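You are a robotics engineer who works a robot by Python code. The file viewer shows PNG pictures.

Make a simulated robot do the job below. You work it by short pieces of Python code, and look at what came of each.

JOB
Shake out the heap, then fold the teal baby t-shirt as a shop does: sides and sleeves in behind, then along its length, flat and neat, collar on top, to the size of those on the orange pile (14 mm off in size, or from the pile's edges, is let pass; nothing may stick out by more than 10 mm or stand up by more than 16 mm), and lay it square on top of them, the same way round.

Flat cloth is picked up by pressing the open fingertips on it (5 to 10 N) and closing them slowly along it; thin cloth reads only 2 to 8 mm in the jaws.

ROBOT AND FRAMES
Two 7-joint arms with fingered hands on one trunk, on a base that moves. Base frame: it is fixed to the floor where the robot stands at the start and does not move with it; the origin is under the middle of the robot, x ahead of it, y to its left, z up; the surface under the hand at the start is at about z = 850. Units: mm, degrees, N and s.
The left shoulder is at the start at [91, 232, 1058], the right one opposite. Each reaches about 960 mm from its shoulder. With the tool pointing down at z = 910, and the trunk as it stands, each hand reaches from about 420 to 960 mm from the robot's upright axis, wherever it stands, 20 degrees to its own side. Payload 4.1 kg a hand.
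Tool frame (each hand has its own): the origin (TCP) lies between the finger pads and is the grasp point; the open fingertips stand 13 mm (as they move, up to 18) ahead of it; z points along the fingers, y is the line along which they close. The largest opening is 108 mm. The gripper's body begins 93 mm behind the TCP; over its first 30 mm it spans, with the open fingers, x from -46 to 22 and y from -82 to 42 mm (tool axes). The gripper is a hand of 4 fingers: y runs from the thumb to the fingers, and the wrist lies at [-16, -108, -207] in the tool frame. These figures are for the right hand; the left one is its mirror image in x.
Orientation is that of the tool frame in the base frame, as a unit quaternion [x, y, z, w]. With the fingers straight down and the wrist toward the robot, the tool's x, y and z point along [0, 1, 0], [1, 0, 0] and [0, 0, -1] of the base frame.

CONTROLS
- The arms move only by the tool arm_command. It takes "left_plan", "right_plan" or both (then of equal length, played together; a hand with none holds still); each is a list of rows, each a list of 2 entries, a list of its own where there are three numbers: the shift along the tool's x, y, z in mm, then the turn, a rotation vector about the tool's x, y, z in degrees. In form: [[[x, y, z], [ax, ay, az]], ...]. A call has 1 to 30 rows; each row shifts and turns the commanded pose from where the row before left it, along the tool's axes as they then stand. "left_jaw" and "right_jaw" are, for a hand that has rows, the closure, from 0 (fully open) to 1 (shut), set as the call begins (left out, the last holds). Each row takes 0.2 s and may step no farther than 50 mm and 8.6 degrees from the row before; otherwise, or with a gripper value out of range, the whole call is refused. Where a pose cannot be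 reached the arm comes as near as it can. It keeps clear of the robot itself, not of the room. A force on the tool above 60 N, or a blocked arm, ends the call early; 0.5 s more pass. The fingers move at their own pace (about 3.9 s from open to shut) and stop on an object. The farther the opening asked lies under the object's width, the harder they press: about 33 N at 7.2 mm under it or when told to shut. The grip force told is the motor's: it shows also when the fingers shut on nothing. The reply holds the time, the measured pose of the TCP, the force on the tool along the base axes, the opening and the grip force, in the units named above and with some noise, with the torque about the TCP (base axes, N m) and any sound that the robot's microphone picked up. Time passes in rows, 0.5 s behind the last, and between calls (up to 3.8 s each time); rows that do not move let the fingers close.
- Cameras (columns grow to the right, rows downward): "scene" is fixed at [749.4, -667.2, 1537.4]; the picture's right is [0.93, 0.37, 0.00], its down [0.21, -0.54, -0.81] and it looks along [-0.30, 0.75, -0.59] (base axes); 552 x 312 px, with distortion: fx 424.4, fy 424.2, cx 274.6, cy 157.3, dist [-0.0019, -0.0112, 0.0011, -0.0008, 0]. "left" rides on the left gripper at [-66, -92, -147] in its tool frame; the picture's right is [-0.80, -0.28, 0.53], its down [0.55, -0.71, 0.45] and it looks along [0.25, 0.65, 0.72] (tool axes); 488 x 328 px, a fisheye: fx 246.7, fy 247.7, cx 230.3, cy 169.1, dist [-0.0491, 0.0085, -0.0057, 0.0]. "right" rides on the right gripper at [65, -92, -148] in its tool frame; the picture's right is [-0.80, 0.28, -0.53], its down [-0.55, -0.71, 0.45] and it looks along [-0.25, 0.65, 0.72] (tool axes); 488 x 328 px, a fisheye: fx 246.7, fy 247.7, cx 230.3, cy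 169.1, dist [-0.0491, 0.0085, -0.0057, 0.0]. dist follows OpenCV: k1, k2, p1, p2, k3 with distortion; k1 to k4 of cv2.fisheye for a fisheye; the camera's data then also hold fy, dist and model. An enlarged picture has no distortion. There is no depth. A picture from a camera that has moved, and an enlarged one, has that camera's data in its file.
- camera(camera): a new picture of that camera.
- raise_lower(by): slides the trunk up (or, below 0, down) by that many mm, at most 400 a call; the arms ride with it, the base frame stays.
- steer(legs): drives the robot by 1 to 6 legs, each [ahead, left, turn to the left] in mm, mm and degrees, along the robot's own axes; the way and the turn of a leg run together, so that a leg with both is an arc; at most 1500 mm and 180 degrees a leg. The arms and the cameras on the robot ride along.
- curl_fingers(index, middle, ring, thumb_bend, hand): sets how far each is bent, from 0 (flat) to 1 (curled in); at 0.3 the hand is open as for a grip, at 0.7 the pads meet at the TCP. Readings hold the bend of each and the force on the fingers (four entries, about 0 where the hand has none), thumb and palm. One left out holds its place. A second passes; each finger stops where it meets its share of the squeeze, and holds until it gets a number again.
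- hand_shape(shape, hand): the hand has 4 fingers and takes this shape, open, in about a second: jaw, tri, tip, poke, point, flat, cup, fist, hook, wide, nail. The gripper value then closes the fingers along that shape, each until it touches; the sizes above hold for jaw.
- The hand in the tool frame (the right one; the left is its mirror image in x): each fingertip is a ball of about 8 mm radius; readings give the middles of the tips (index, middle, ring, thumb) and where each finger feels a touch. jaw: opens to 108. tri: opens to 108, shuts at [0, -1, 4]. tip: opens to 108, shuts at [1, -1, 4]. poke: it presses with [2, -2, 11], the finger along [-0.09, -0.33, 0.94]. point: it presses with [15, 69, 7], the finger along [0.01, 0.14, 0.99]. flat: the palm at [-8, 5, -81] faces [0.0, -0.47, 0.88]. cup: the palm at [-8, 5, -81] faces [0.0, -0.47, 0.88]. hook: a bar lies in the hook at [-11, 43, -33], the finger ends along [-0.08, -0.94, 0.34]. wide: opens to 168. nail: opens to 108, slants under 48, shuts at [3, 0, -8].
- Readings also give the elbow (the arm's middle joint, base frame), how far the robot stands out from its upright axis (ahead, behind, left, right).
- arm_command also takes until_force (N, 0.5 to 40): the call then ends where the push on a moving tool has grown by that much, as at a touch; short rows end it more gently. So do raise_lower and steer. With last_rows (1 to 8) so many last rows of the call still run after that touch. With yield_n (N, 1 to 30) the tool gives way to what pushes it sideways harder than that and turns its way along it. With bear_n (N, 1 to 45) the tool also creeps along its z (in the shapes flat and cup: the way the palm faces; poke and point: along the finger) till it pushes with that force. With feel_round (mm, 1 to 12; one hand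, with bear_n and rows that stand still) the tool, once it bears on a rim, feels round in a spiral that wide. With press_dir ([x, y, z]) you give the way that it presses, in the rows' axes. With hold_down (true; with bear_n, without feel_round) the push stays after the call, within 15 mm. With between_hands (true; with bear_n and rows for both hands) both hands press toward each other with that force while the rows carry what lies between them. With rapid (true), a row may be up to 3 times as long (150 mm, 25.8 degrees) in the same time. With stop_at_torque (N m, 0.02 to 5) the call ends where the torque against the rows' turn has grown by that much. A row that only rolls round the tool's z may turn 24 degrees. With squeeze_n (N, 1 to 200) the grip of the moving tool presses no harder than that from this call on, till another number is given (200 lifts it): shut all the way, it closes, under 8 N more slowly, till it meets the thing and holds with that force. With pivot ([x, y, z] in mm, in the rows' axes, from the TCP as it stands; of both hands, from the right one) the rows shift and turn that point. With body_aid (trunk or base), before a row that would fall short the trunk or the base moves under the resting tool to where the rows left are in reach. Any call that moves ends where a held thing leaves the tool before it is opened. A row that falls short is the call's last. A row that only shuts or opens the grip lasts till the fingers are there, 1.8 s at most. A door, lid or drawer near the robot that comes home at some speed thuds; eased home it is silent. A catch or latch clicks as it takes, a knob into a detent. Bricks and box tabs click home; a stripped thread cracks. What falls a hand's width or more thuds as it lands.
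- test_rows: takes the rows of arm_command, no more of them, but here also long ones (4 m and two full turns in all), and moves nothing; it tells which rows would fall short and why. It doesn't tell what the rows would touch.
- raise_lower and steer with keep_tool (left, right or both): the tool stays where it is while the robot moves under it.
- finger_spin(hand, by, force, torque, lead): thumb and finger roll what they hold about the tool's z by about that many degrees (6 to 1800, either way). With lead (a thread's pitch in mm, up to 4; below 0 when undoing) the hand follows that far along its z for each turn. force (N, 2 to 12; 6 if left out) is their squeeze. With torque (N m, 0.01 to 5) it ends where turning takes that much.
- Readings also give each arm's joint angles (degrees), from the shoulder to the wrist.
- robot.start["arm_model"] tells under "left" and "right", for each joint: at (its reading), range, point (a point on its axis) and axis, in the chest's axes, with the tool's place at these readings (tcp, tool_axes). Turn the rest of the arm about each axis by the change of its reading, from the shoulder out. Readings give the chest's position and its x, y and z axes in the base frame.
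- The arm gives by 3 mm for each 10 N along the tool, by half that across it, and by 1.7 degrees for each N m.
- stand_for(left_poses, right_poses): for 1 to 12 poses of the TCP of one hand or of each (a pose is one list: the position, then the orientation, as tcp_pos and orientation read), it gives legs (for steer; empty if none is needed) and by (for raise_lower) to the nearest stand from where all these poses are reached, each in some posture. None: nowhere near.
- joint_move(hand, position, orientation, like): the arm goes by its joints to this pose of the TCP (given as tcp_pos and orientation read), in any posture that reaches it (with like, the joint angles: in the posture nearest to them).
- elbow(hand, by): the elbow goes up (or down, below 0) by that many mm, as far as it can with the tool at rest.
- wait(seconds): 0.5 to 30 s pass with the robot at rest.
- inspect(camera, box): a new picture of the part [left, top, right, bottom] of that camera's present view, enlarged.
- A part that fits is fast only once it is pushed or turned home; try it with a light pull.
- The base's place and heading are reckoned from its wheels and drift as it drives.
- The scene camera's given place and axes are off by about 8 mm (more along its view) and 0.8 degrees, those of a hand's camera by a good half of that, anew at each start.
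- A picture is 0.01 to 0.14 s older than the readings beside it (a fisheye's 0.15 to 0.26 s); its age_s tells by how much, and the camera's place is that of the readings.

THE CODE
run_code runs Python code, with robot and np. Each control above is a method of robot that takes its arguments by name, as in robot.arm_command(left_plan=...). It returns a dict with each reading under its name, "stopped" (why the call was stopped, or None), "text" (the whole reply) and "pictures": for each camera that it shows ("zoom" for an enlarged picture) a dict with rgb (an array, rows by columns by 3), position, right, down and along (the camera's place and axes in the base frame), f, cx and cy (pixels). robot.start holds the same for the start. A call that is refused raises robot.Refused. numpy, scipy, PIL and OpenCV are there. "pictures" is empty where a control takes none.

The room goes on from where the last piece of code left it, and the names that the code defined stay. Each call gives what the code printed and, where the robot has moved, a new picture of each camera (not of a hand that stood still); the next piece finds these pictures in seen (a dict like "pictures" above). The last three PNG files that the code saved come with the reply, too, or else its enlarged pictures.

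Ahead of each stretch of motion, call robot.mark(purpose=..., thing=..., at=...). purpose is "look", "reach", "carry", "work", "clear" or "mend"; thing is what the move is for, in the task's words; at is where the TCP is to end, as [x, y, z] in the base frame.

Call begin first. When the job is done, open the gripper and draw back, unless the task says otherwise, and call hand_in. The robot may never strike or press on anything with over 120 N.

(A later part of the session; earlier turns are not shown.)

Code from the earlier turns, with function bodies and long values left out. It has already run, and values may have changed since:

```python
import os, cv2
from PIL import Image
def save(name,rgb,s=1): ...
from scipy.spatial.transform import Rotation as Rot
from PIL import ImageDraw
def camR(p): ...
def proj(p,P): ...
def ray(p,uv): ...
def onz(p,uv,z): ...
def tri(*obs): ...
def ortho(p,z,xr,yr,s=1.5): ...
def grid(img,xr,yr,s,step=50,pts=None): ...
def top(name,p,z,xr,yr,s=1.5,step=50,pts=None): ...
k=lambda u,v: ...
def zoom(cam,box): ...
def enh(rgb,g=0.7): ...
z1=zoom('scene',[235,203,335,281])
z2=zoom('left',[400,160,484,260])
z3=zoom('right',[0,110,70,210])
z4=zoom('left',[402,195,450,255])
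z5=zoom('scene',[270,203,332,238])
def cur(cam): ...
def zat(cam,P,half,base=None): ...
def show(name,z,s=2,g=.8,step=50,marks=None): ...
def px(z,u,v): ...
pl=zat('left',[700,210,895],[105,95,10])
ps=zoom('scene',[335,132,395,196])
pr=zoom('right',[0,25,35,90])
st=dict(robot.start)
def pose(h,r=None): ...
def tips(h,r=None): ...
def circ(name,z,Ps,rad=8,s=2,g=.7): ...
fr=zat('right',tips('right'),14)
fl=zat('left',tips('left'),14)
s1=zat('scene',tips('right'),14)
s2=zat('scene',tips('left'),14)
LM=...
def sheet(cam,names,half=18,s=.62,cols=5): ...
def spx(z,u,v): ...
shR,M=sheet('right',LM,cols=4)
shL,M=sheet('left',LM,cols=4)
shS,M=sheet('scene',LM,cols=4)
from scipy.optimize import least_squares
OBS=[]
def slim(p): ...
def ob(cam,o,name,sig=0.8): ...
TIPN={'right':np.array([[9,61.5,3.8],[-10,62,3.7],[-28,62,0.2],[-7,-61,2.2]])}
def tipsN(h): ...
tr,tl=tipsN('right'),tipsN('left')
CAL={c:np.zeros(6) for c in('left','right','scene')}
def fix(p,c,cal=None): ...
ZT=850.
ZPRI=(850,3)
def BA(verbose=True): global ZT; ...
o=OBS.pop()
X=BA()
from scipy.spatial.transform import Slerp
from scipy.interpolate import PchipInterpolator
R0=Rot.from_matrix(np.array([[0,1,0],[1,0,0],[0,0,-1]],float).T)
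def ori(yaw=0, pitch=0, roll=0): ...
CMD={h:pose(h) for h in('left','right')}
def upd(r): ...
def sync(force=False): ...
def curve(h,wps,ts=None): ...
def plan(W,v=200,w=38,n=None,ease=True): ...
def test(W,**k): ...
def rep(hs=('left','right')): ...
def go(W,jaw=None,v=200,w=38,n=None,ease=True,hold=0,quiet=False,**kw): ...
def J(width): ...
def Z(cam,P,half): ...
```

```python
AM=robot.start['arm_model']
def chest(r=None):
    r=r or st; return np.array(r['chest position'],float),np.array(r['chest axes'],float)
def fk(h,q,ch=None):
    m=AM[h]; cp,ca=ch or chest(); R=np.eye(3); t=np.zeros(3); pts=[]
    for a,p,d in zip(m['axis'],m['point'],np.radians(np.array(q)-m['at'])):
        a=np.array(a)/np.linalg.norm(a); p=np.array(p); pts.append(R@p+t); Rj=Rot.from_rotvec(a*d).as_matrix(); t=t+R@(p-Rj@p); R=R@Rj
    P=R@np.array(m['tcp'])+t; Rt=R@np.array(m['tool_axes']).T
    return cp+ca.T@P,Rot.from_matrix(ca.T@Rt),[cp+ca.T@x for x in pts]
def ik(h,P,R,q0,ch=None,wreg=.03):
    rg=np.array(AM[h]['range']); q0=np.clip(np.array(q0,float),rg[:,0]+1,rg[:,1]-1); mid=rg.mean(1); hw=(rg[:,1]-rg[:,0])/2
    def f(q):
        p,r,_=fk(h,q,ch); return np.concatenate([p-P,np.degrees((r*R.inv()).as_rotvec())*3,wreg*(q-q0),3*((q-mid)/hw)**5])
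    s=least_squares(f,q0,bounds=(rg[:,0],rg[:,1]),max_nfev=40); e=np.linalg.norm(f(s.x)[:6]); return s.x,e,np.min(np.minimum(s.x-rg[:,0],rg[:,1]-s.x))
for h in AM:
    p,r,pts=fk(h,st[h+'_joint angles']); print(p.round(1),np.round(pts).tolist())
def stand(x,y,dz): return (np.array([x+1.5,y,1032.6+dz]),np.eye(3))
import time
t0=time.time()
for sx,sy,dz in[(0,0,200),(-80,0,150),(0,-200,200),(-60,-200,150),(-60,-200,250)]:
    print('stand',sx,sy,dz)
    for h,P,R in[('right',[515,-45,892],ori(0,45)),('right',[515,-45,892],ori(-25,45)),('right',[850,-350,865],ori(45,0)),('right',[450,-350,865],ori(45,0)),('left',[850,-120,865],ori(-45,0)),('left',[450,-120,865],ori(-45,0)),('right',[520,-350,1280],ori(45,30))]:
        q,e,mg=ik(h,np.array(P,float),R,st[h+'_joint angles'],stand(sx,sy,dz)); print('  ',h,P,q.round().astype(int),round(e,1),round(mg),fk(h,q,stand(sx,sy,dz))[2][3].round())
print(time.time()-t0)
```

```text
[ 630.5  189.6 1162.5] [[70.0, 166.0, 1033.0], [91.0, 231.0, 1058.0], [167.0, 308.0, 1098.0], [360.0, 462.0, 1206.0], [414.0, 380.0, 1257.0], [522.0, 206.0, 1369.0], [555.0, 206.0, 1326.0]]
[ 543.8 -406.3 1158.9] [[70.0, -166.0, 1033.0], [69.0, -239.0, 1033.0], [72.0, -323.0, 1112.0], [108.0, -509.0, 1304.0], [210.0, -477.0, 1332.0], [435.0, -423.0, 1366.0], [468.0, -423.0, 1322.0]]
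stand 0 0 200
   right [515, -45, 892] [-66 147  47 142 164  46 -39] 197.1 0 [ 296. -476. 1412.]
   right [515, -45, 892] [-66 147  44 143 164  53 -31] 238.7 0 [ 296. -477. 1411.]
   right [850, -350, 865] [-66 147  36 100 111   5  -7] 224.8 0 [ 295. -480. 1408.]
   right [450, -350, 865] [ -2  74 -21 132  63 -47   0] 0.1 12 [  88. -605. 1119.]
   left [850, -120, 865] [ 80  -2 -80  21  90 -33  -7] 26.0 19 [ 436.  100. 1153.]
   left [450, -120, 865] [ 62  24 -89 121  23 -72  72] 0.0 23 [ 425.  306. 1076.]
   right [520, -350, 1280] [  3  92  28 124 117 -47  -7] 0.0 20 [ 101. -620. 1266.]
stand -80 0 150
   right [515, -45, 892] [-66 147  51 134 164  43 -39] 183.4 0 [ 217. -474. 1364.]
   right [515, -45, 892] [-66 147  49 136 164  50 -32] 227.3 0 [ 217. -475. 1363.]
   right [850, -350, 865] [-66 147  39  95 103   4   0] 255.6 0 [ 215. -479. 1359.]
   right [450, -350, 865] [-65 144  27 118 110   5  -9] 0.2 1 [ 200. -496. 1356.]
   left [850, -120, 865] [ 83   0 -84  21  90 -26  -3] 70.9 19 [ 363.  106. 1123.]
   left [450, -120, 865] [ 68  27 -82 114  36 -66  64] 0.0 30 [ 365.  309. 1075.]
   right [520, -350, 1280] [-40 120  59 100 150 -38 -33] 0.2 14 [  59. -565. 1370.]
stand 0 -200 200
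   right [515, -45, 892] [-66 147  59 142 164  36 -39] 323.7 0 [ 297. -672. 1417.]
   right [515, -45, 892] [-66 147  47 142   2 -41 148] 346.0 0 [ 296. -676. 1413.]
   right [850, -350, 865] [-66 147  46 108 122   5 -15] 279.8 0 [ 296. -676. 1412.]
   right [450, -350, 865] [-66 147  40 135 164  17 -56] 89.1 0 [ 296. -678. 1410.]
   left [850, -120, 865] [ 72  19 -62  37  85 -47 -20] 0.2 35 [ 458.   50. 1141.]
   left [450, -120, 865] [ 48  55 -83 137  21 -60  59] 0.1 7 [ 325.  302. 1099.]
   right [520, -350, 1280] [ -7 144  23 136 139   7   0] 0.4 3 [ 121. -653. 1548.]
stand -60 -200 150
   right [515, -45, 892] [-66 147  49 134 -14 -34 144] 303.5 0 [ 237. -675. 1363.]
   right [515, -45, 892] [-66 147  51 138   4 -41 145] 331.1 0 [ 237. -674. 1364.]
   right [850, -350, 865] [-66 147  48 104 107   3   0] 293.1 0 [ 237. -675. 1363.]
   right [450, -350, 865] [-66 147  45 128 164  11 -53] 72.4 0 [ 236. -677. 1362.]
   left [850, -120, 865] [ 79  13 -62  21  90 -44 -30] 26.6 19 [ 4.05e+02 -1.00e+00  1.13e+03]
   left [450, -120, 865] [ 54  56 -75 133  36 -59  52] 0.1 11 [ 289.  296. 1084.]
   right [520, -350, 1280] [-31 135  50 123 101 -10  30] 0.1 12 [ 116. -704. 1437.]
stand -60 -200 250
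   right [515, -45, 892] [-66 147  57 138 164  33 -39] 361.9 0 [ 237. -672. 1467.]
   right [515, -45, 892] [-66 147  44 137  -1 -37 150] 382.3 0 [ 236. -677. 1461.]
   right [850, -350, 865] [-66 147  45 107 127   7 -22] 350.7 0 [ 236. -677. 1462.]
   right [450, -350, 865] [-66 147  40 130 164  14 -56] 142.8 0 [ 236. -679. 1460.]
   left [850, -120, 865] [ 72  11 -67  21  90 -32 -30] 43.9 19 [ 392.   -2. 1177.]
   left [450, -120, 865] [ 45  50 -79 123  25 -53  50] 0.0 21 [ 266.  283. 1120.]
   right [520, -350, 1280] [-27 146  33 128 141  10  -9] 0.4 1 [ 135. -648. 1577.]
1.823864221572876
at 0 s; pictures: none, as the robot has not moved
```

```python
rng=np.random.default_rng(0)
def iks(h,P,R,ch=None,n=14):
    rg=np.array(AM[h]['range']); out=[]
    for i in range(n):
        q0=rng.uniform(rg[:,0]*.7+rg[:,1]*.3-20,rg[:,0]*.3+rg[:,1]*.7+20); q0[0]=rng.uniform(20,90); q0[1]=rng.uniform(10,80)
        q,e,mg=ik(h,np.array(P,float),R,q0,ch,wreg=.003)
        if e<1 and not any(np.abs(q-o[0]).max()<20 for o in out): out.append((q,mg,fk(h,q,ch)[2][3]))
    return sorted(out,key=lambda o:-o[1])
for sx,sy,dz in[(0,0,150),(0,-150,150),(-60,-150,150)]:
    print('stand',sx,sy,dz)
    for h,P,R in[('right',[515,-45,892],ori(0,45)),('right',[515,-45,892],ori(20,45)),('right',[850,-350,865],ori(45,0)),('left',[850,-120,865],ori(-45,0)),('right',[520,-350,1280],ori(45,30))]:
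        for q,mg,el in iks(h,P,R,stand(sx,sy,dz))[:3]: print('  ',h,P,q.round().astype(int),round(mg),el.round())
```

```text
stand 0 0 150
   right [515, -45, 892] [  4  12 -53 121 -57 -65  60] 23 [ 115. -296.  806.]
   right [515, -45, 892] [ 115   -9 -138  123 -141  105    0] 9 [ 401.  -16. 1275.]
   right [515, -45, 892] [  13   22  -46  139  141   78 -130] 5 [ 182. -359.  836.]
   right [515, -45, 892] [ 12  33 -58 127 -42 -54  68] 17 [ 169. -421.  859.]
   right [515, -45, 892] [ -15  -13   -5  128 -150   42  140] 10 [  11. -150.  814.]
   right [515, -45, 892] [  37   47  -65  140  156   73 -104] 4 [ 302. -476.  983.]
   right [520, -350, 1280] [ 34 119 -32 110  -6  37 115] 28 [  66. -578. 1364.]
   right [520, -350, 1280] [ 25  81  23 121 110 -66   3] 23 [ 170. -610. 1166.]
   right [520, -350, 1280] [118 114 -91 122 135 -40 -18] 22 [  75. -598. 1321.]
stand 0 -150 150
   right [515, -45, 892] [ 19   0 -67 103 -61 -80  69] 23 [ 202. -350.  824.]
   right [515, -45, 892] [  19    1  -56  122  128   82 -131] 22 [ 209. -364.  825.]
   right [515, -45, 892] [ 18  10 -65 113 -48 -62  64] 31 [ 207. -422.  825.]
   right [850, -350, 865] [ 69  32 -54  47  86 -55 -26] 45 [ 446. -489. 1105.]
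   right [850, -350, 865] [ 64  26 -34  45  68 -63 -29] 43 [ 443. -467. 1073.]
   right [850, -350, 865] [ 63  18 -12  42  50 -71 -35] 40 [ 443. -429. 1056.]
   left [850, -120, 865] [ 71  13 -43  39  64 -57 -16] 36 [ 456.   66. 1086.]
   left [850, -120, 865] [  82   15 -120   14  -16   44  129] 12 [ 465.   62. 1124.]
   right [520, -350, 1280] [ -8 127  15 121  -3  16 124] 20 [ 113. -690. 1416.]
   right [520, -350, 1280] [-23 120  49 131 108 -21  21] 13 [ 121. -711. 1384.]
   right [520, -350, 1280] [ 130  100 -114  119  -47   25  161] 11 [ 150. -727. 1365.]
stand -60 -150 150
   right [515, -45, 892] [ 22  -2 -59  96 -58 -73  69] 21 [ 162. -339.  833.]
   right [515, -45, 892] [ 113   -7 -123   99 -143   96  -27] 16 [ 345. -171. 1273.]
   right [515, -45, 892] [ 24  11 -61 106 -43 -58  66] 34 [ 188. -423.  843.]
   right [515, -45, 892] [  36   20  -55  119  156   68 -120] 8 [ 264. -468.  901.]
   right [520, -350, 1280] [ 121   93 -109  110  -39   24  152] 20 [ 135. -712. 1374.]
   right [520, -350, 1280] [ 54  63  -5 127  83 -72  24] 17 [ 261. -686. 1146.]
   right [520, -350, 1280] [ 61  82 -24 127  90 -50  25] 17 [ 195. -728. 1239.]
at 0 s; pictures: none, as the robot has not moved
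```

```python
a=zoom('right',[0,230,240,328]); show('a.png',a,2); b=zoom('right',[240,200,488,328]); show('b.png',b,2); c=zoom('scene',[0,150,240,312]); show('c.png',c,2)
print(a['f'],b['f'])
for P in [(0,-500,0),(300,-500,0),(300,-300,0),(100,-800,1400),(300,-800,1200)]: print(P,proj(a,P).round()*2,proj(b,P).round()*2)
for sx,sy,dz in[(-30,-180,120),(-60,-180,120),(-60,-180,200)]:
    print('stand',sx,sy,dz)
    for h,P,R in[('left',[524,-50,889],ori(-20,35)),('left',[470,-35,900],ori(-20,35)),('left',[500,-60,1250],ori(-60,35)),('left',[800,-70,870],ori(-75,35)),('left',[800,-70,870],ori(-45,0)),('left',[460,-330,870],ori(-80,0))]:
        q,e,mg=ik(h,np.array(P,float),R,[60,30,-60,110,30,-60,40],stand(sx,sy,dz)); print('  ',h,P,q.round().astype(int),round(e,1),round(mg),fk(h,q,stand(sx,sy,dz))[2][3].round())
```

```text
222.7 231.9
(0, -500, 0) [498. 666.] [-494.  654.]
(300, -500, 0) [644. 416.] [-344.  392.]
(300, -300, 0) [538. 380.] [-452.  356.]
(100, -800, 1400) [1.40099628e+08 2.05200174e+08] [1.45886296e+08 2.13677196e+08]
(300, -800, 1200) [2302. 2098.] [1384. 2144.]
stand -30 -180 120
   left [524, -50, 889] [ 15  42 -45 134 -13 -58  56] 0.0 10 [159. 295. 873.]
   left [470, -35, 900] [ 14  53 -52 142 -20 -60  67] 0.1 2 [144. 344. 915.]
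   left [500, -60, 1250] [ 55  59  -7 133  88 -65  22] 0.0 11 [ 312.  337. 1103.]
   left [800, -70, 870] [ 68  19  -2  23  91 -76 -84] 2.8 21 [ 426.   99. 1062.]
   left [800, -70, 870] [ 66  28 -47  60  69 -61  -9] 0.1 51 [ 415.  143. 1055.]
   left [460, -330, 870] [ 65  24 -69 114  58 -63  20] 0.0 30 [ 411.  116. 1027.]
stand -60 -180 120
   left [524, -50, 889] [ 17  40 -43 130  -9 -56  53] 0.0 14 [144. 284. 871.]
   left [470, -35, 900] [ 15  48 -47 139 -15 -58  61] 0.1 5 [120. 326. 898.]
   left [500, -60, 1250] [ 57  57  -9 128  88 -65  18] 0.0 16 [ 292.  328. 1104.]
   left [800, -70, 870] [ 70  18  -3  21  90 -71 -85] 20.1 19 [ 398.   93. 1070.]
   left [800, -70, 870] [ 71  22 -44  44  72 -60 -19] 0.1 42 [ 400.   94. 1075.]
   left [460, -330, 870] [ 66  23 -67 109  61 -63  15] 0.0 35 [ 383.  111. 1029.]
stand -60 -180 200
   left [524, -50, 889] [  8  33 -41 120 -16 -43  49] 0.0 24 [ 91. 251. 910.]
   left [470, -35, 900] [  3  38 -42 129 -20 -45  52] 0.0 15 [ 50. 280. 920.]
   left [500, -60, 1250] [ 46  58 -13 133  82 -57  15] 0.0 11 [ 258.  346. 1140.]
   left [800, -70, 870] [ 64  16  -3  21  90 -65 -91] 34.9 19 [ 387.   89. 1112.]
   left [800, -70, 870] [ 71  15 -47  28  77 -52 -31] 0.6 26 [ 398.   51. 1141.]
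   left [460, -330, 870] [ 60  22 -73 104  56 -56  12] 0.0 40 [ 365.  110. 1070.]
at 0 s; pictures: a.png, b.png, c.png
```

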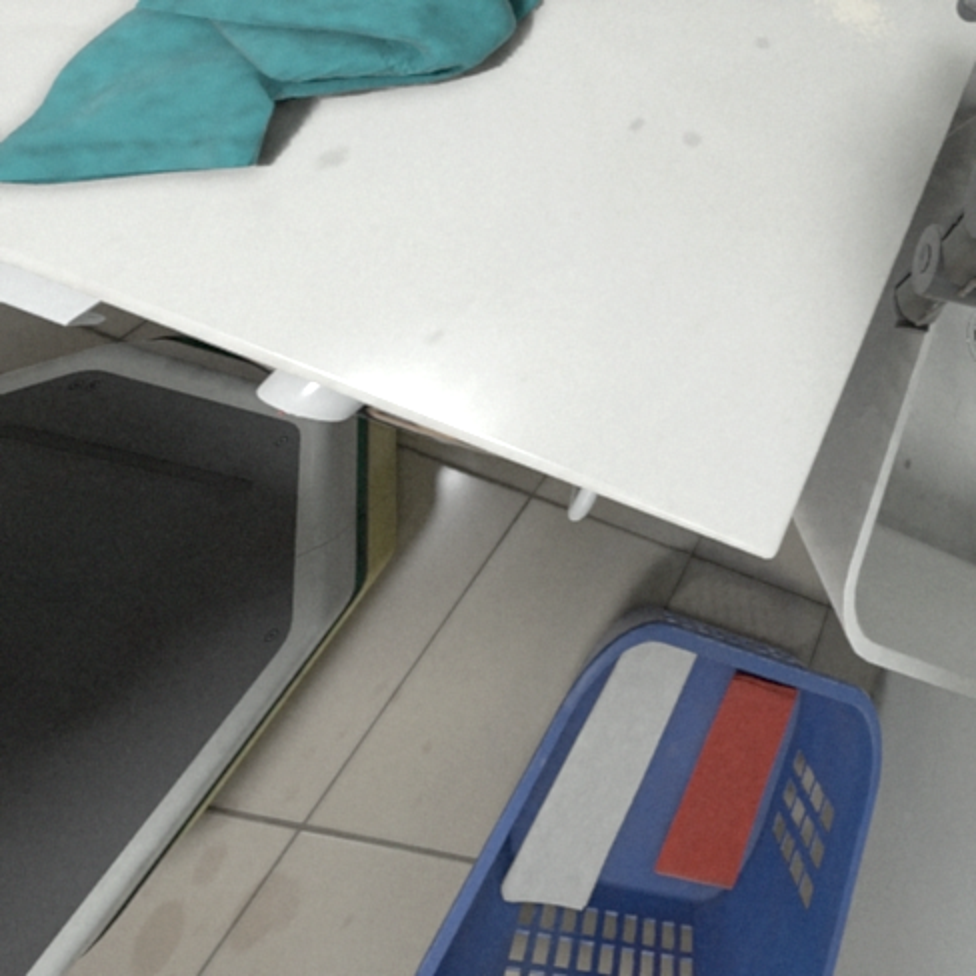

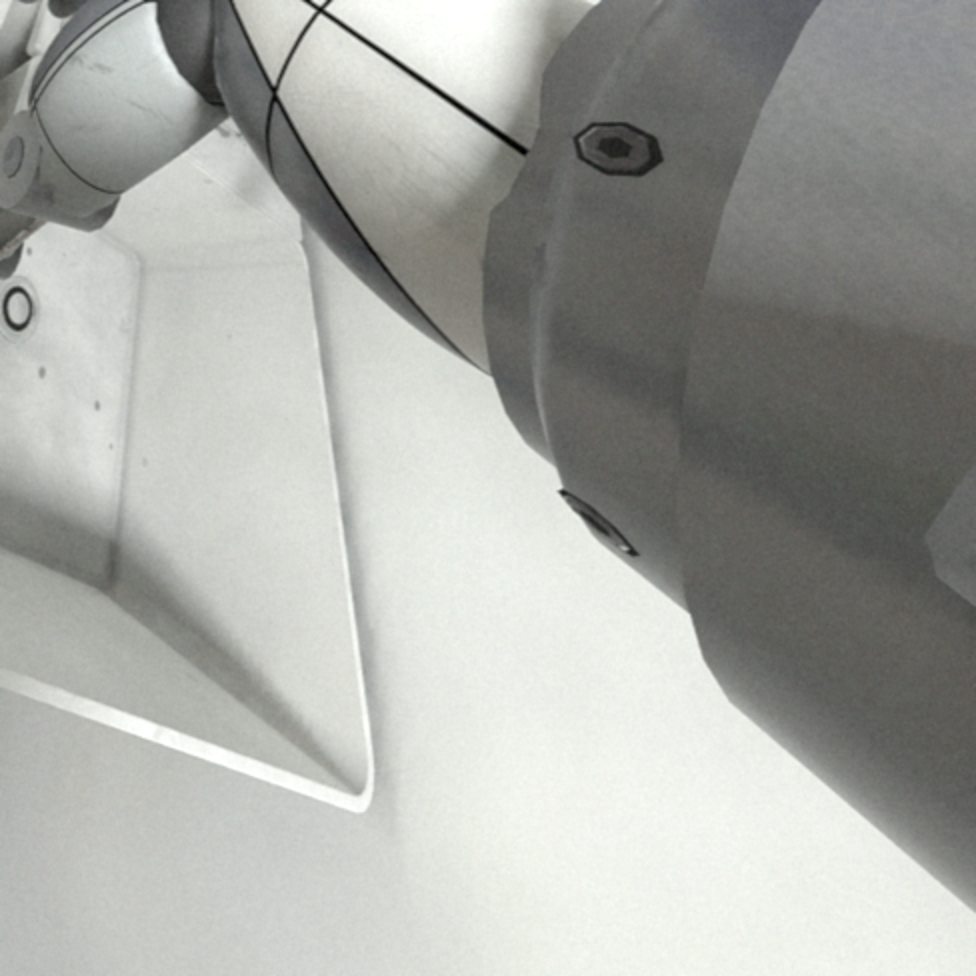

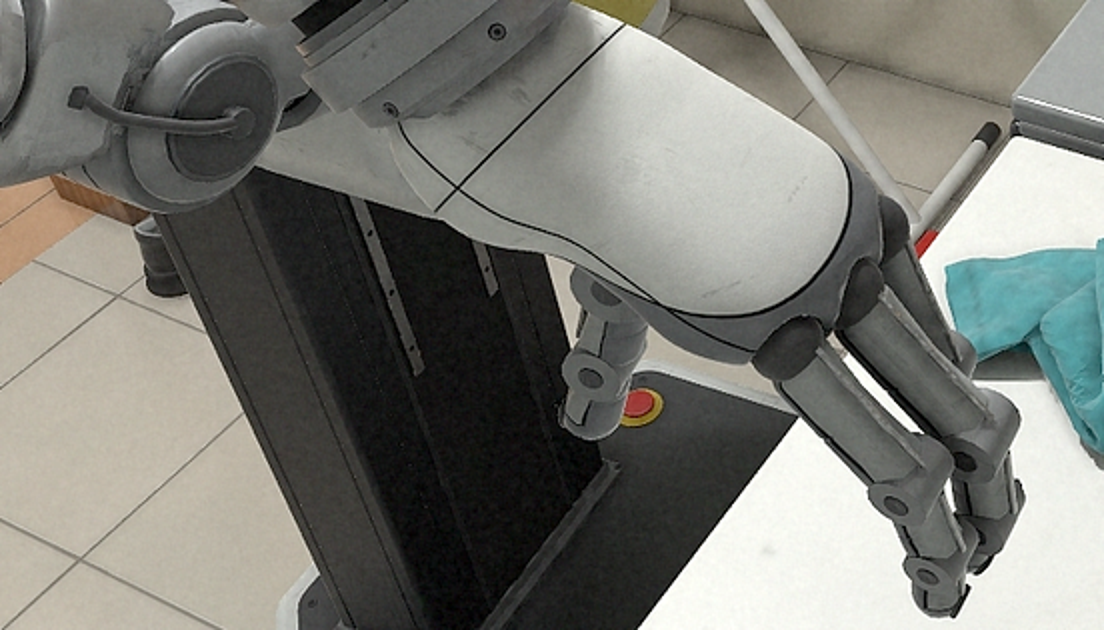

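```python
af=fix(a,'right'); bf=fix(b,'right')
for z in (0,150,300): print(z,'basket',onz(*px(af,575,680),z).round(),onz(*px(af,420,970),z).round(),'base',onz(*px(af,395,550),z).round(),onz(*px(af,95,950),z).round(),onz(*px(af,395,430),z).round())
print('top near right',onz(*px(af,772,558),851).round(),'sink',onz(*px(af,860,655),850).round(),onz(*px(bf,370,805),850).round(), 'knob',onz(*px(af,280,410),790).round())
```

```text
0 basket [  20. -605.    0.] [-199. -593.    0.] base [ 102. -267.    0.] [-191. -264.    0.] [ 215. -155.    0.]
150 basket [  71. -574.  150.] [-123. -564.  150.] base [ 143. -275.  150.] [-116. -273.  150.] [ 243. -177.  150.]
300 basket [ 121. -544.  300.] [ -48. -535.  300.] base [ 184. -284.  300.] [ -42. -282.  300.] [ 271. -198.  300.]
top near right [ 365. -517.  851.] sink [ 334. -603.  850.] [  306. -1134.   850.] knob [ 358. -210.  790.]
at 0 s; pictures: none, as the robot has not moved
```

```python
robot.mark(purpose='reach',thing='teal t-shirt, hem corner',at=[524,-50,889])
r=upd(robot.steer(legs=[[-30,-150,0]])); print(r['stopped'],st['robot x, y, heading'])
r=upd(robot.raise_lower(by=150)); print(r['stopped'],st['chest position']); sync(True); rep()
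RA=ori(-20,35)
test({'left':[([530,-10,1060],ori(-10,18)),([488,-38,928],RA)]})
```

```text
None [-32.0, -152.2, 0.1]
None [-26.2, -153.0, 1182.3]
left [ 603.5   39.5 1310.2] F [-0.3, 0.2, -1.9] w 107.7 g 0.1 ff [0.1, 0.0, 0.1, 0.1, 0.0, 0.0] elb [328.0, 311.0, 1357.0] q [102, 65, -57, 107, 85, -96, 65]
right [ 520.2 -556.9 1305.9] F [1.3, -0.2, 0.3] w 108.0 g 0.0 ff [0.0, 0.0, 0.0, 0.0, 0.0, 0.0] elb [81.0, -660.0, 1454.0] q [-4, 134, 26, 107, 118, -61, 33]
12 rows: every row is in reach
left fingertips at the last pose, as now bent (base frame): [[533.0, -64.0, 961.0], [540.0, -47.0, 961.0], [544.0, -29.0, 965.0], [443.0, -14.0, 892.0]]
at 4 s; pictures: scene, right, left
```

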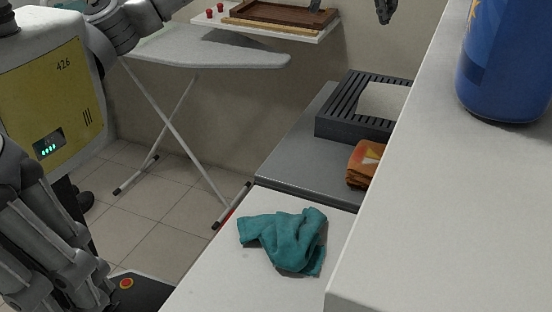

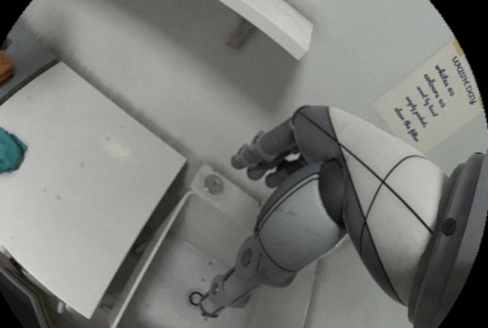

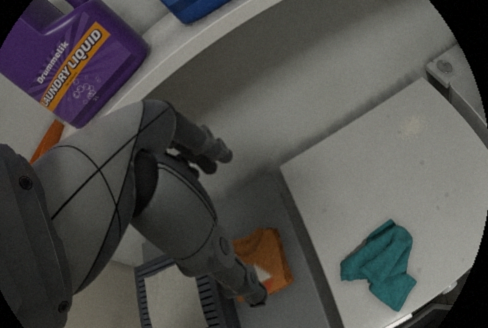

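```python
OBS=[o+(0,) if len(o)==5 else o for o in OBS]
STAND=1; DR={0:np.zeros(3),1:np.zeros(3)}
def ob(cam,o,name,sig=0.8): OBS.append((cam,slim(o[0].get('raw',o[0])),o[1],name,sig,STAND))
def w2r(P,k=None):
    d=DR[STAND if k is None else k]; return Rot.from_euler('z',-d[2],degrees=True).apply(np.asarray(P,float)-[d[0],d[1],0])
def r2w(P,k=None):
    d=DR[STAND if k is None else k]; return Rot.from_euler('z',d[2],degrees=True).apply(np.asarray(P,float))+[d[0],d[1],0]
def fix(p,c):
    x=CAL[c]; raw=p.get('raw',p); R=camR(raw); q=dict(p); R2=Rot.from_rotvec(np.radians(x[3:])).as_matrix().T@R
    pos=np.asarray(raw['position'])+x[:3]@R
    if c=='scene': pos=w2r(pos); R2=Rot.from_euler('z',-DR[STAND][2],degrees=True).apply(R2)
    q['position']=pos; q['right'],q['down'],q['along']=R2; q['raw']=slim(raw); q['cam']=c; return q
def curf(cam): return fix(cur(cam),cam)
def Z(cam,P,half,base=None): return fix(zat(cam,P,half,base or curf(cam)),cam)
def BA(verbose=True):
    global ZT
    names=sorted({o[3] for o in OBS if isinstance(o[3],str)}); X0=[]
    for n in names:
        l=[(o[1],o[2]) for o in OBS if isinstance(o[3],str) and o[3]==n]
        X0.append(onz(*l[0],850) if n.startswith('spot') or len(l)<2 else tri(*l)[0])
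    cs=['left','right','scene']; ci=np.array([cs.index(o[0]) for o in OBS]); K=len(DR)-1; ki=np.array([o[5] for o in OBS])
    Rm=np.array([camR(o[1]) for o in OBS]); Pm=np.array([o[1]['position'] for o in OBS]); dc=np.array([camR(o[1])@ray(o[1],o[2]) for o in OBS]); sg=np.array([o[4] for o in OBS])
    isn=np.array([isinstance(o[3],str) for o in OBS]); ni=np.array([names.index(o[3]) if isinstance(o[3],str) else 0 for o in OBS]); Tk=np.array([np.zeros(3) if isinstance(o[3],str) else o[3] for o in OBS])
    flat=[i for i,n in enumerate(names) if n.startswith('spot') or n in('farleft','nearleft')]
    def res(x,raw=False):
        cal=x[:18].reshape(3,6); D=np.vstack([np.zeros(3),x[19:19+3*K].reshape(-1,3)]); X=x[19+3*K:].reshape(-1,3); Rc=Rot.from_rotvec(np.radians(cal[:,3:])).as_matrix()
        T=np.where(isn[:,None],X[ni],Tk); d=D[ki]; Rz=Rot.from_rotvec(np.radians(d[:,2:3])*[0,0,1]); t=d*[1,1,0]
        T=np.where((isn&(ci<2))[:,None],Rz.inv().apply(T-t),np.where((~isn&(ci==2))[:,None],Rz.apply(T)+t,T))
        c=np.einsum('nij,nj->ni',Rm,T-Pm)-cal[ci,:3]; e=np.cross(c,np.einsum('nij,nj->ni',Rc[ci],dc))
        if raw: return np.linalg.norm(e,axis=1)
        return np.concatenate([(e/sg[:,None]).ravel(),(cal/np.array([[3]*3+[.35]*3]*2+[[6,6,10]+[.6]*3])).ravel(),[(x[18]-ZPRI[0])/ZPRI[1]],(X[flat,2]-x[18])/.3,(np.diff(D,axis=0)/[5,5,.5]).ravel()])
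    s=least_squares(res,np.concatenate([np.zeros(18),[850],np.zeros(3*K),np.ravel(X0)]),loss='soft_l1',f_scale=2)
    for i,c in enumerate(cs): CAL[c]=s.x[6*i:6*i+6]
    for i in range(K): DR[i+1]=s.x[19+3*i:22+3*i]
    ZT=s.x[18]; X=dict(zip(names,s.x[19+3*K:].reshape(-1,3)))
    for n in LM:
        if n in X: LM[n]=X[n]
    if verbose:
        print({c:v.round(2) for c,v in CAL.items()},round(ZT,1),{a:b.round(2) for a,b in DR.items()}); e=res(s.x,True)
        print('rms',np.sqrt((e**2).mean()).round(2),[(o[0],o[3] if isinstance(o[3],str) else 'tip',o[5],round(float(a),1)) for o,a in zip(OBS,e) if a>1.8])
    return X
def spots(cam,add=True,tol=6):
    base=curf(cam); H,W=base['rgb'].shape[:2]; got=[]
    for n in LM:
        if not n.startswith('spot'): continue
        P=w2r(LM[n]); uv=proj(base,P)
        if not(8<uv[0]<W-8 and 8<uv[1]<H-8): continue
        try: z=Z(cam,P,[24,24,4],base)
        except Exception: continue
        o=ortho(z,P[2],(P[0]-16,P[0]+16),(P[1]-16,P[1]+16),4).astype(float); g=cv2.GaussianBlur(o.mean(2),(0,0),4)
        yy,xx=np.mgrid[:g.shape[0],:g.shape[1]]; ring=np.hypot(xx-64,yy-64)>52; A=np.stack([xx*0+1,xx,yy],-1).astype(float)
        c=np.linalg.lstsq(A[ring],g[ring],rcond=None)[0]; bg=A@c; d=(bg-g)/np.maximum(bg,1)
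        if bg.mean()<90 or np.abs(d[ring]).max()>.03 or not(.012<d.max()<.2): continue
        wgt=np.clip(d-.5*d.max(),0,None); u=(wgt*xx).sum()/wgt.sum(); v=(wgt*yy).sum()/wgt.sum(); Q=np.array([P[0]+16-v/4,P[1]+16-u/4,P[2]])
        if np.linalg.norm(Q-P)>tol: continue
        got.append((n,(Q-P)[:2].round(1).tolist()))
        if add: ob(cam,(z,tuple(proj(z,Q))),n,.7)
    print(cam,got)
spots('left',tol=9); spots('right',tol=9); X=BA()
hl=Z('left',[520,-50,870],[110,100,10]); show('a.png',hl,2.2,.7); top('b.png',hl,880,(400,650),(-180,60),4,step=20,pts=[w2r(X['A'])])
```

```text
left [('spotA', [0.6, 0.0]), ('spotB', [0.5, -0.0]), ('spotC', [1.3, -0.1]), ('spotD', [1.2, -0.4]), ('spotE', [0.2, 0.0]), ('spotF', [0.6, -0.3]), ('spotG', [0.9, -0.9])]
right [('spotA', [1.9, -1.0]), ('spotB', [1.9, -1.1]), ('spotC', [2.3, -1.2]), ('spotD', [2.2, -1.4]), ('spotE', [2.4, -1.1]), ('spotG', [1.6, -2.1])]
{'left': array([-3.92,  2.16, -1.38, -0.21,  0.05,  0.2 ]), 'right': array([-0.01, -2.43,  2.91,  0.25,  0.16,  0.6 ]), 'scene': array([-0.7 , -1.63,  4.15, -0.64,  0.05,  0.86])} 851.3 {0: array([0., 0., 0.]), 1: array([-1.16,  1.37, -0.05])}
rms 0.63 []
at 4 s; pictures: a.png, b.png
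```

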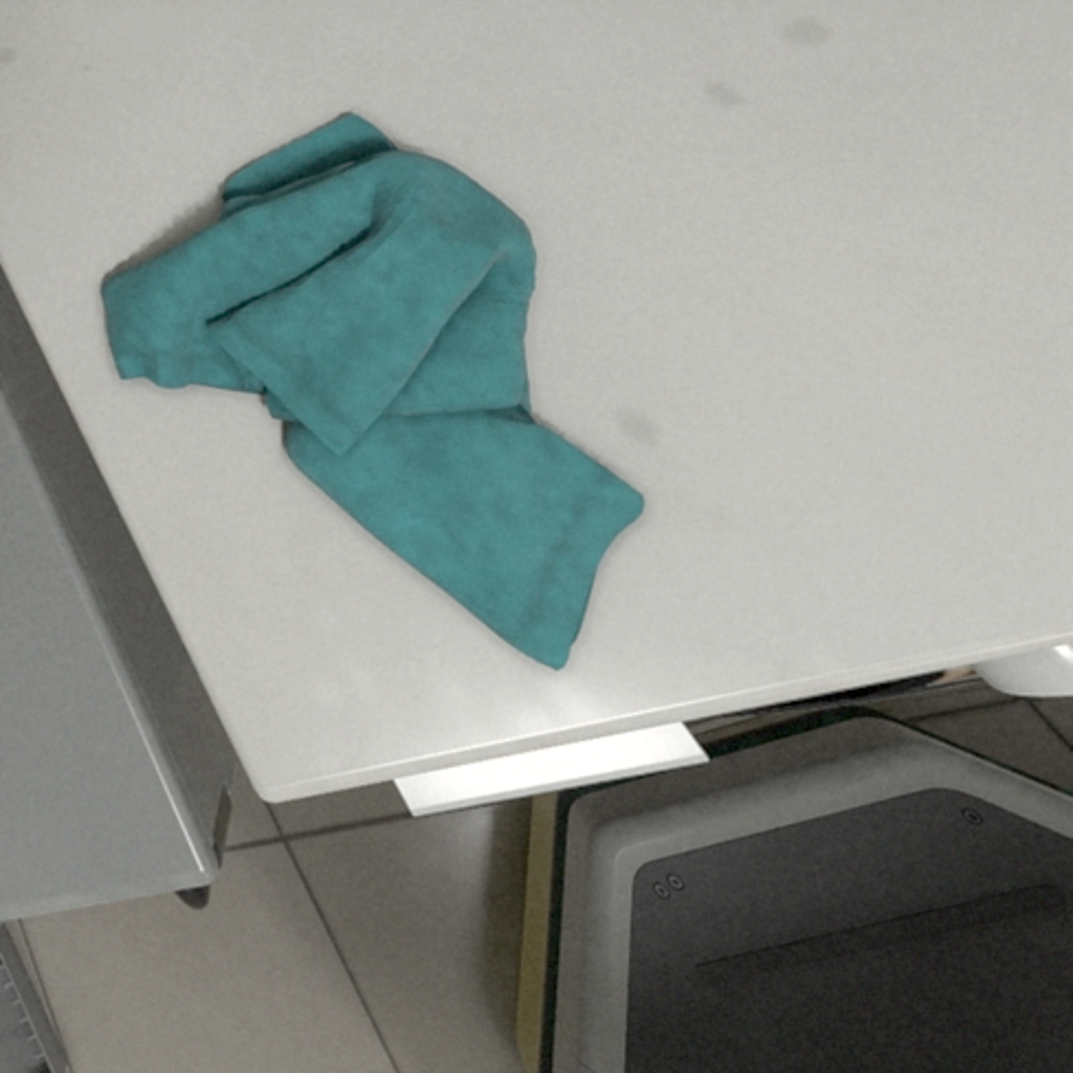

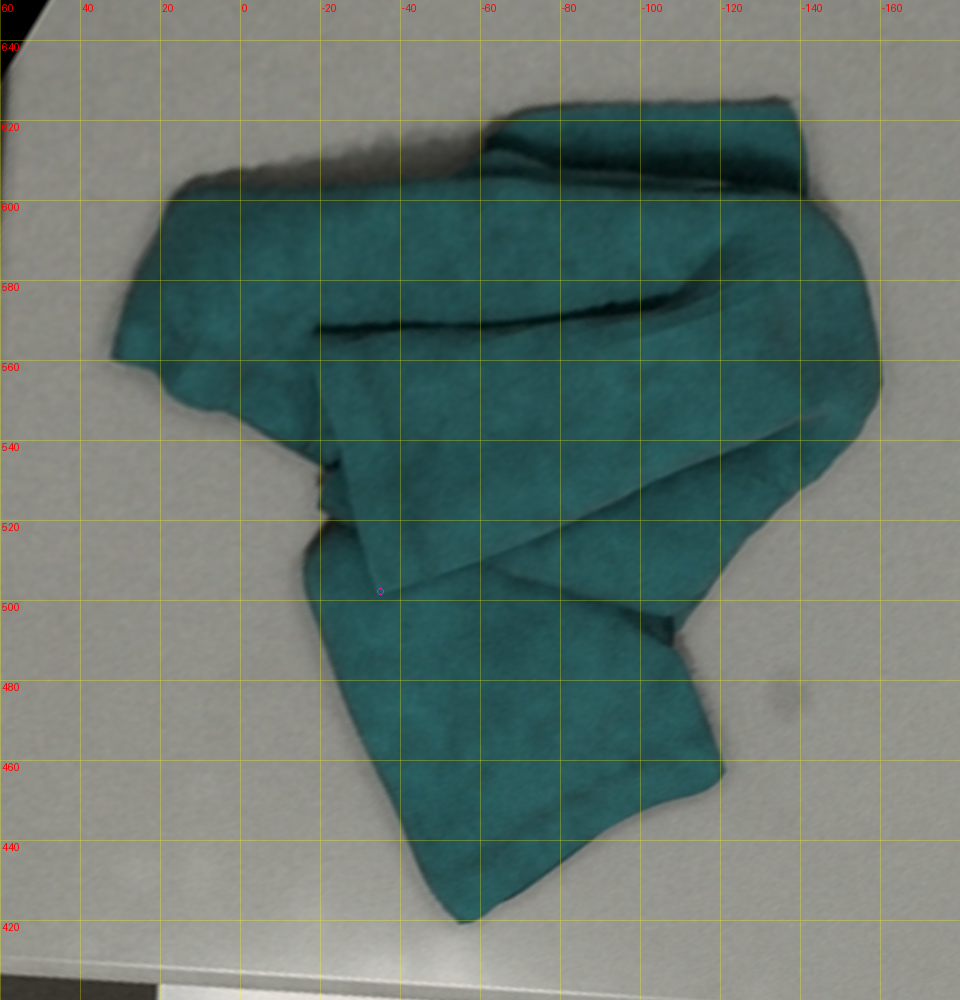

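```python
r=go({'left':[([530,-10,1060],ori(-10,18)),([488,-38,928],RA)]},jaw={'left':J(44)})
print(tips('left').round())
h2=Z('left',[520,-45,880],[35,45,25]); show('a.png',h2,2,.7)
h3=Z('scene',[510,-45,890],[55,45,35]); circ('b.png',h3,tips('left'))
```

```text
t 8.4 err {'left': 1.7}
left [486.9 -37.4 929.2] F [-0.9, 1.7, -1.8] w 44.4 g 0.1 ff [0.0, 0.0, 0.1, 0.0, 0.0, 0.1] elb [78.0, 173.0, 810.0] q [2, 15, -31, 142, -8, -66, 20]
["left joints allow a turn about the tool's z of: [270.0, -30.0]"]
[[510. -53. 944.]
 [514. -38. 943.]
 [520. -20. 946.]
 [466. -29. 910.]]
at 8 s; pictures: scene, left, a.png, b.png
```

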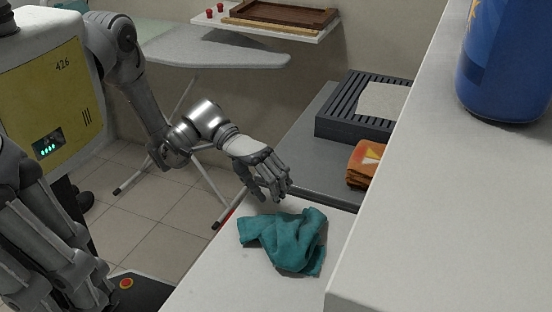

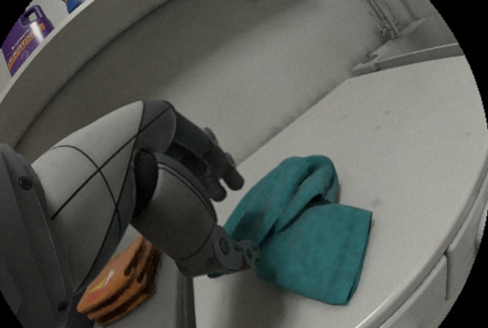

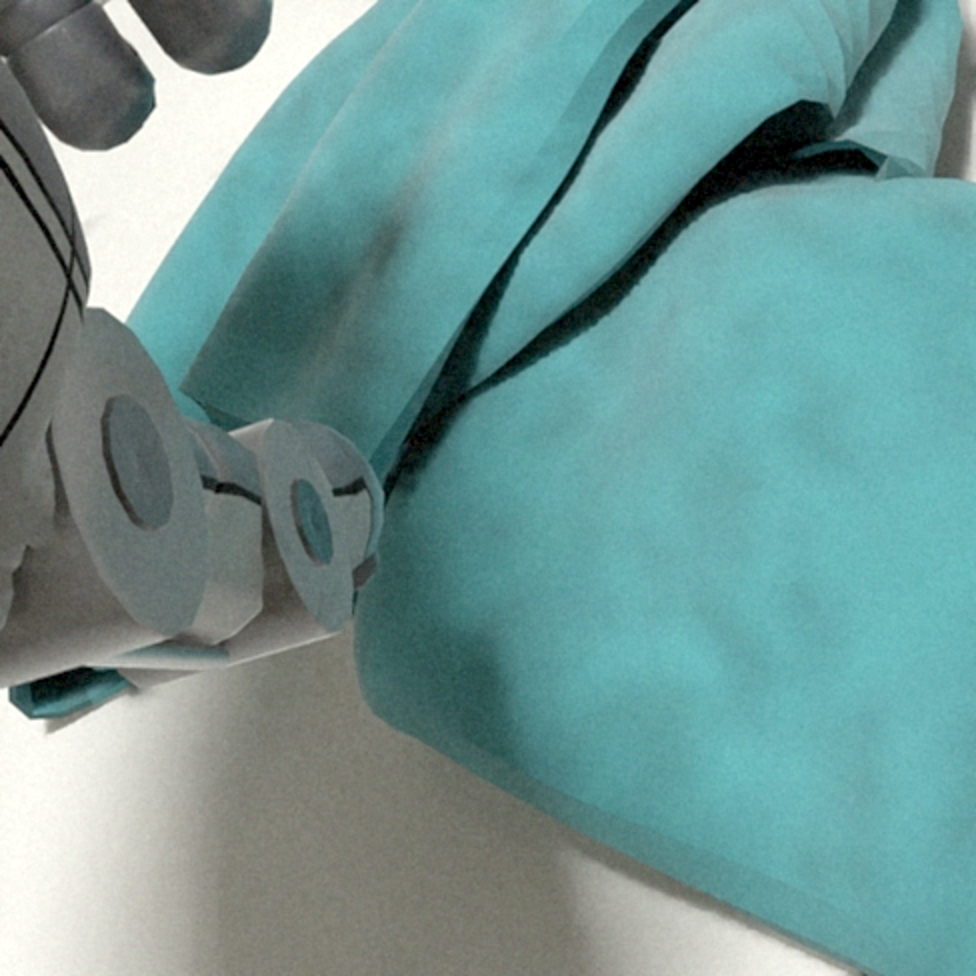

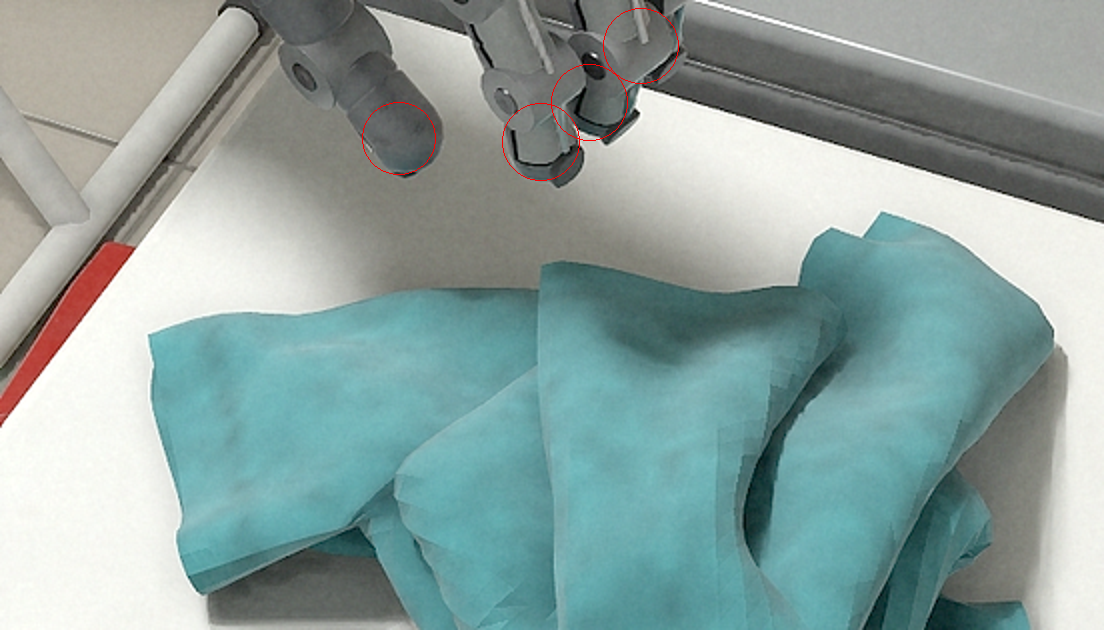

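```python
def teal(img):
    a=img.astype(float); return (a[...,1]-a[...,0]>0.22*a[...,1]+3)&(a[...,2]-a[...,0]>0.18*a[...,2]+3)
def sweep(pics,xr,yr,zs,s=1.0,win=7,s1=1.2,s2=5):
    sc=[]
    for z in zs:
        F=[]
        for p in pics:
            o=ortho(p,z,xr,yr,s); g=np.log(o[...,1].astype(np.float32)+8); f=cv2.GaussianBlur(g,(0,0),s1*s)-cv2.GaussianBlur(g,(0,0),s2*s); F.append(np.clip(f,-.04,.04))
        B=lambda a:cv2.GaussianBlur(a,(0,0),win*s); t=0;n=0
        for i in range(len(F)):
            for j in range(i): t=t+B(F[i]*F[j])/np.sqrt(B(F[i]**2)*B(F[j]**2)+1e-12); n+=1
        sc.append(t/n)
    sc=np.array(sc); return np.array(zs)[sc.argmax(0)],sc.max(0)
hl=fix(hl,'left'); h4=Z('left',[510,-70,880],[60,60,20])
Hh,Cc=sweep([hl,h3],(430,600),(-130,10),np.arange(850,910,1.5),win=6)
ys=list(range(-10,-111,-10)); print('    ',ys)
for x in range(570,439,-10): print(x,' '.join('%3d/%d'%(Hh[600-x,10-y],min(9,max(0,Cc[600-x,10-y]*10))) for y in ys))
```

```text
[-10, -20, -30, -40, -50, -60, -70, -80, -90, -100, -110]
570 908/3 874/5 878/5 884/6 887/7 892/7 896/8 898/8 899/8 901/7 908/6
560 850/2 875/5 908/5 887/7 889/7 893/7 896/8 899/8 904/8 907/8 908/8
550 878/1 872/6 895/4 889/6 887/7 889/5 892/6 904/6 905/8 905/8 907/8
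540 871/4 872/5 895/6 895/5 884/5 854/2 907/3 901/4 904/8 904/9 904/9
530 896/6 878/5 859/4 895/6 896/5 898/5 908/6 901/7 902/9 901/9 895/9
520 890/7 893/5 862/4 898/5 893/7 895/8 896/6 892/7 895/8 896/9 895/5
510 889/6 874/6 869/3 860/4 893/5 887/8 887/7 890/7 893/8 893/7 856/5
500 889/6 889/6 886/1 850/4 850/5 887/5 887/5 890/5 892/8 893/7 854/3
490 871/5 889/5 869/3 872/3 875/5 875/5 908/3 907/5 893/6 893/5 908/5
480 866/6 868/6 869/5 871/5 872/4 863/4 878/4 881/4 881/4 907/4 865/4
470 890/4 890/5 871/5 869/6 868/4 895/4 877/6 877/7 872/4 866/2 862/5
460 850/2 850/2 893/3 895/4 853/3 901/3 877/6 875/7 871/6 871/5 884/3
450 905/1 907/2 860/5 859/7 859/3 869/4 869/7 865/6 863/6 863/6 863/7
440 865/5 859/6 859/8 859/9 860/6 865/5 863/7 859/5 854/8 854/9 859/9
at 8 s; pictures: 082_zoom.png
```

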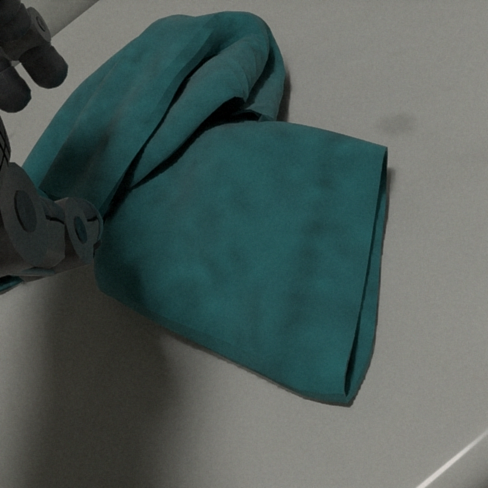

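```python
r=go({'left':[([499,-41,899],RA),([521,-48,895],RA)]},v=70)
print(tips('left').round())
h2=Z('left',[520,-45,890],[30,35,25]); show('a.png',h2,1.6,.7)
h3=Z('scene',[510,-45,890],[45,35,25]); show('b.png',h3,2)
```

```text
t 9.8 err {'left': 2.2}
left [519.8 -47.9 896.8] F [-2.0, 2.2, -3.9] w 44.4 g 0.2 ff [0.0, 0.0, 0.0, 0.0, 0.1, 0.1] elb [84.0, 163.0, 809.0] q [3, 14, -30, 133, -8, -59, 20]
["left joints allow a turn about the tool's z of: [320.0, -30.0]"]
[[542. -64. 911.]
 [547. -48. 910.]
 [553. -31. 914.]
 [499. -39. 878.]]
at 10 s; pictures: scene, left, a.png, b.png
```

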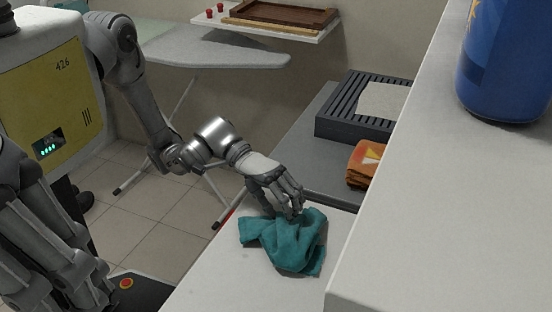

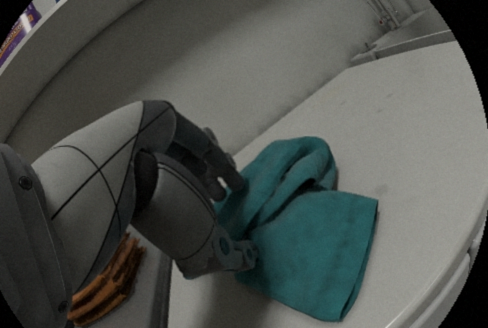

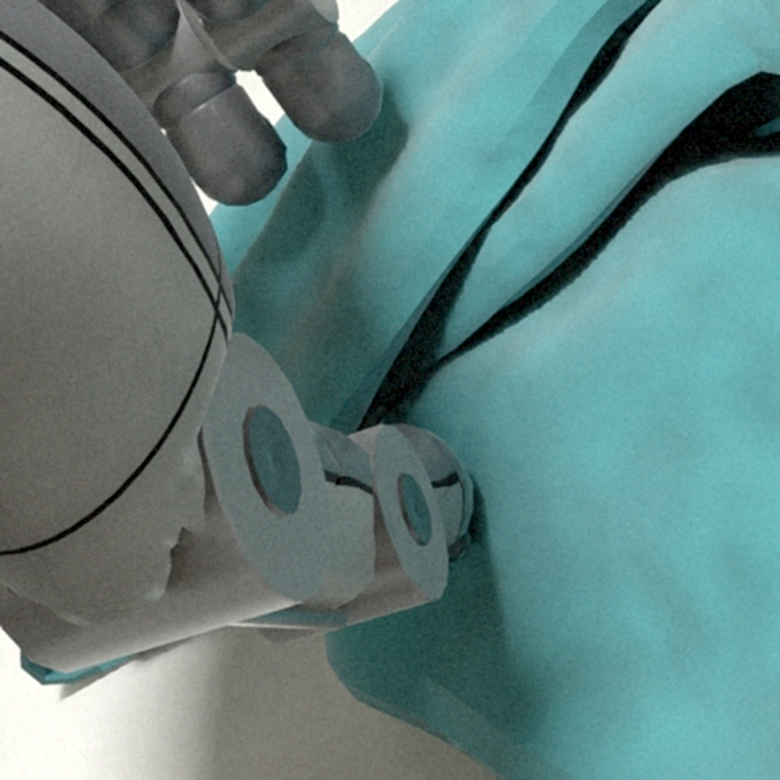

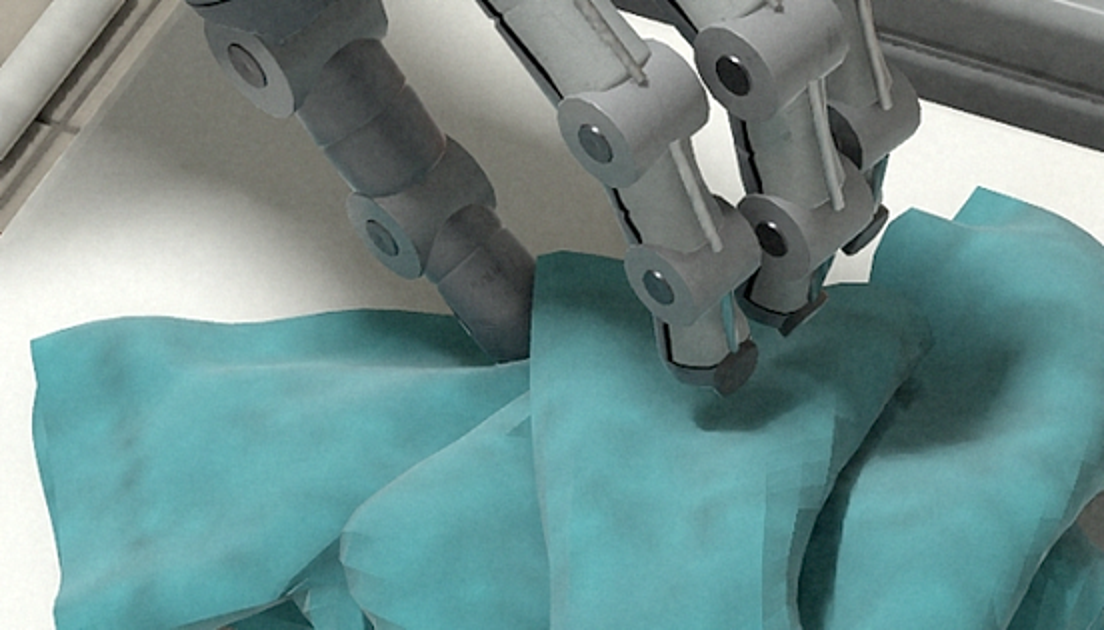

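```python
r=go({'left':[([523,-49,893],RA)]},n=3,hold=6,jaw={'left':1.0})
print(tips('left').round(),st['left_fingertips'])
h2=Z('left',[520,-45,890],[30,35,25]); show('a.png',h2,1.6,.7)
h3=Z('scene',[510,-45,890],[45,35,25]); show('b.png',h3,2)
```

```text
t 12.1 err {'left': 1.8}
left [521.9 -48.6 894.4] F [-0.9, 0.9, -1.9] w 0.0 g 22.1 ff [0.0, 0.0, 0.0, 0.0, 0.0, 0.0] elb [84.0, 162.0, 809.0] q [3, 14, -30, 133, -8, -58, 20]
["left joints allow a turn about the tool's z of: [320.0, -30.0]"]
[[525. -60. 893.]
 [531. -43. 891.]
 [532. -23. 894.]
 [514. -47. 883.]] [[-10.2, 4.6, 5.1], [8.4, 3.4, 6.3], [27.4, 0.1, 0.7], [-0.7, -12.9, 4.6]]
at 13 s; pictures: scene, left, a.png, b.png
```

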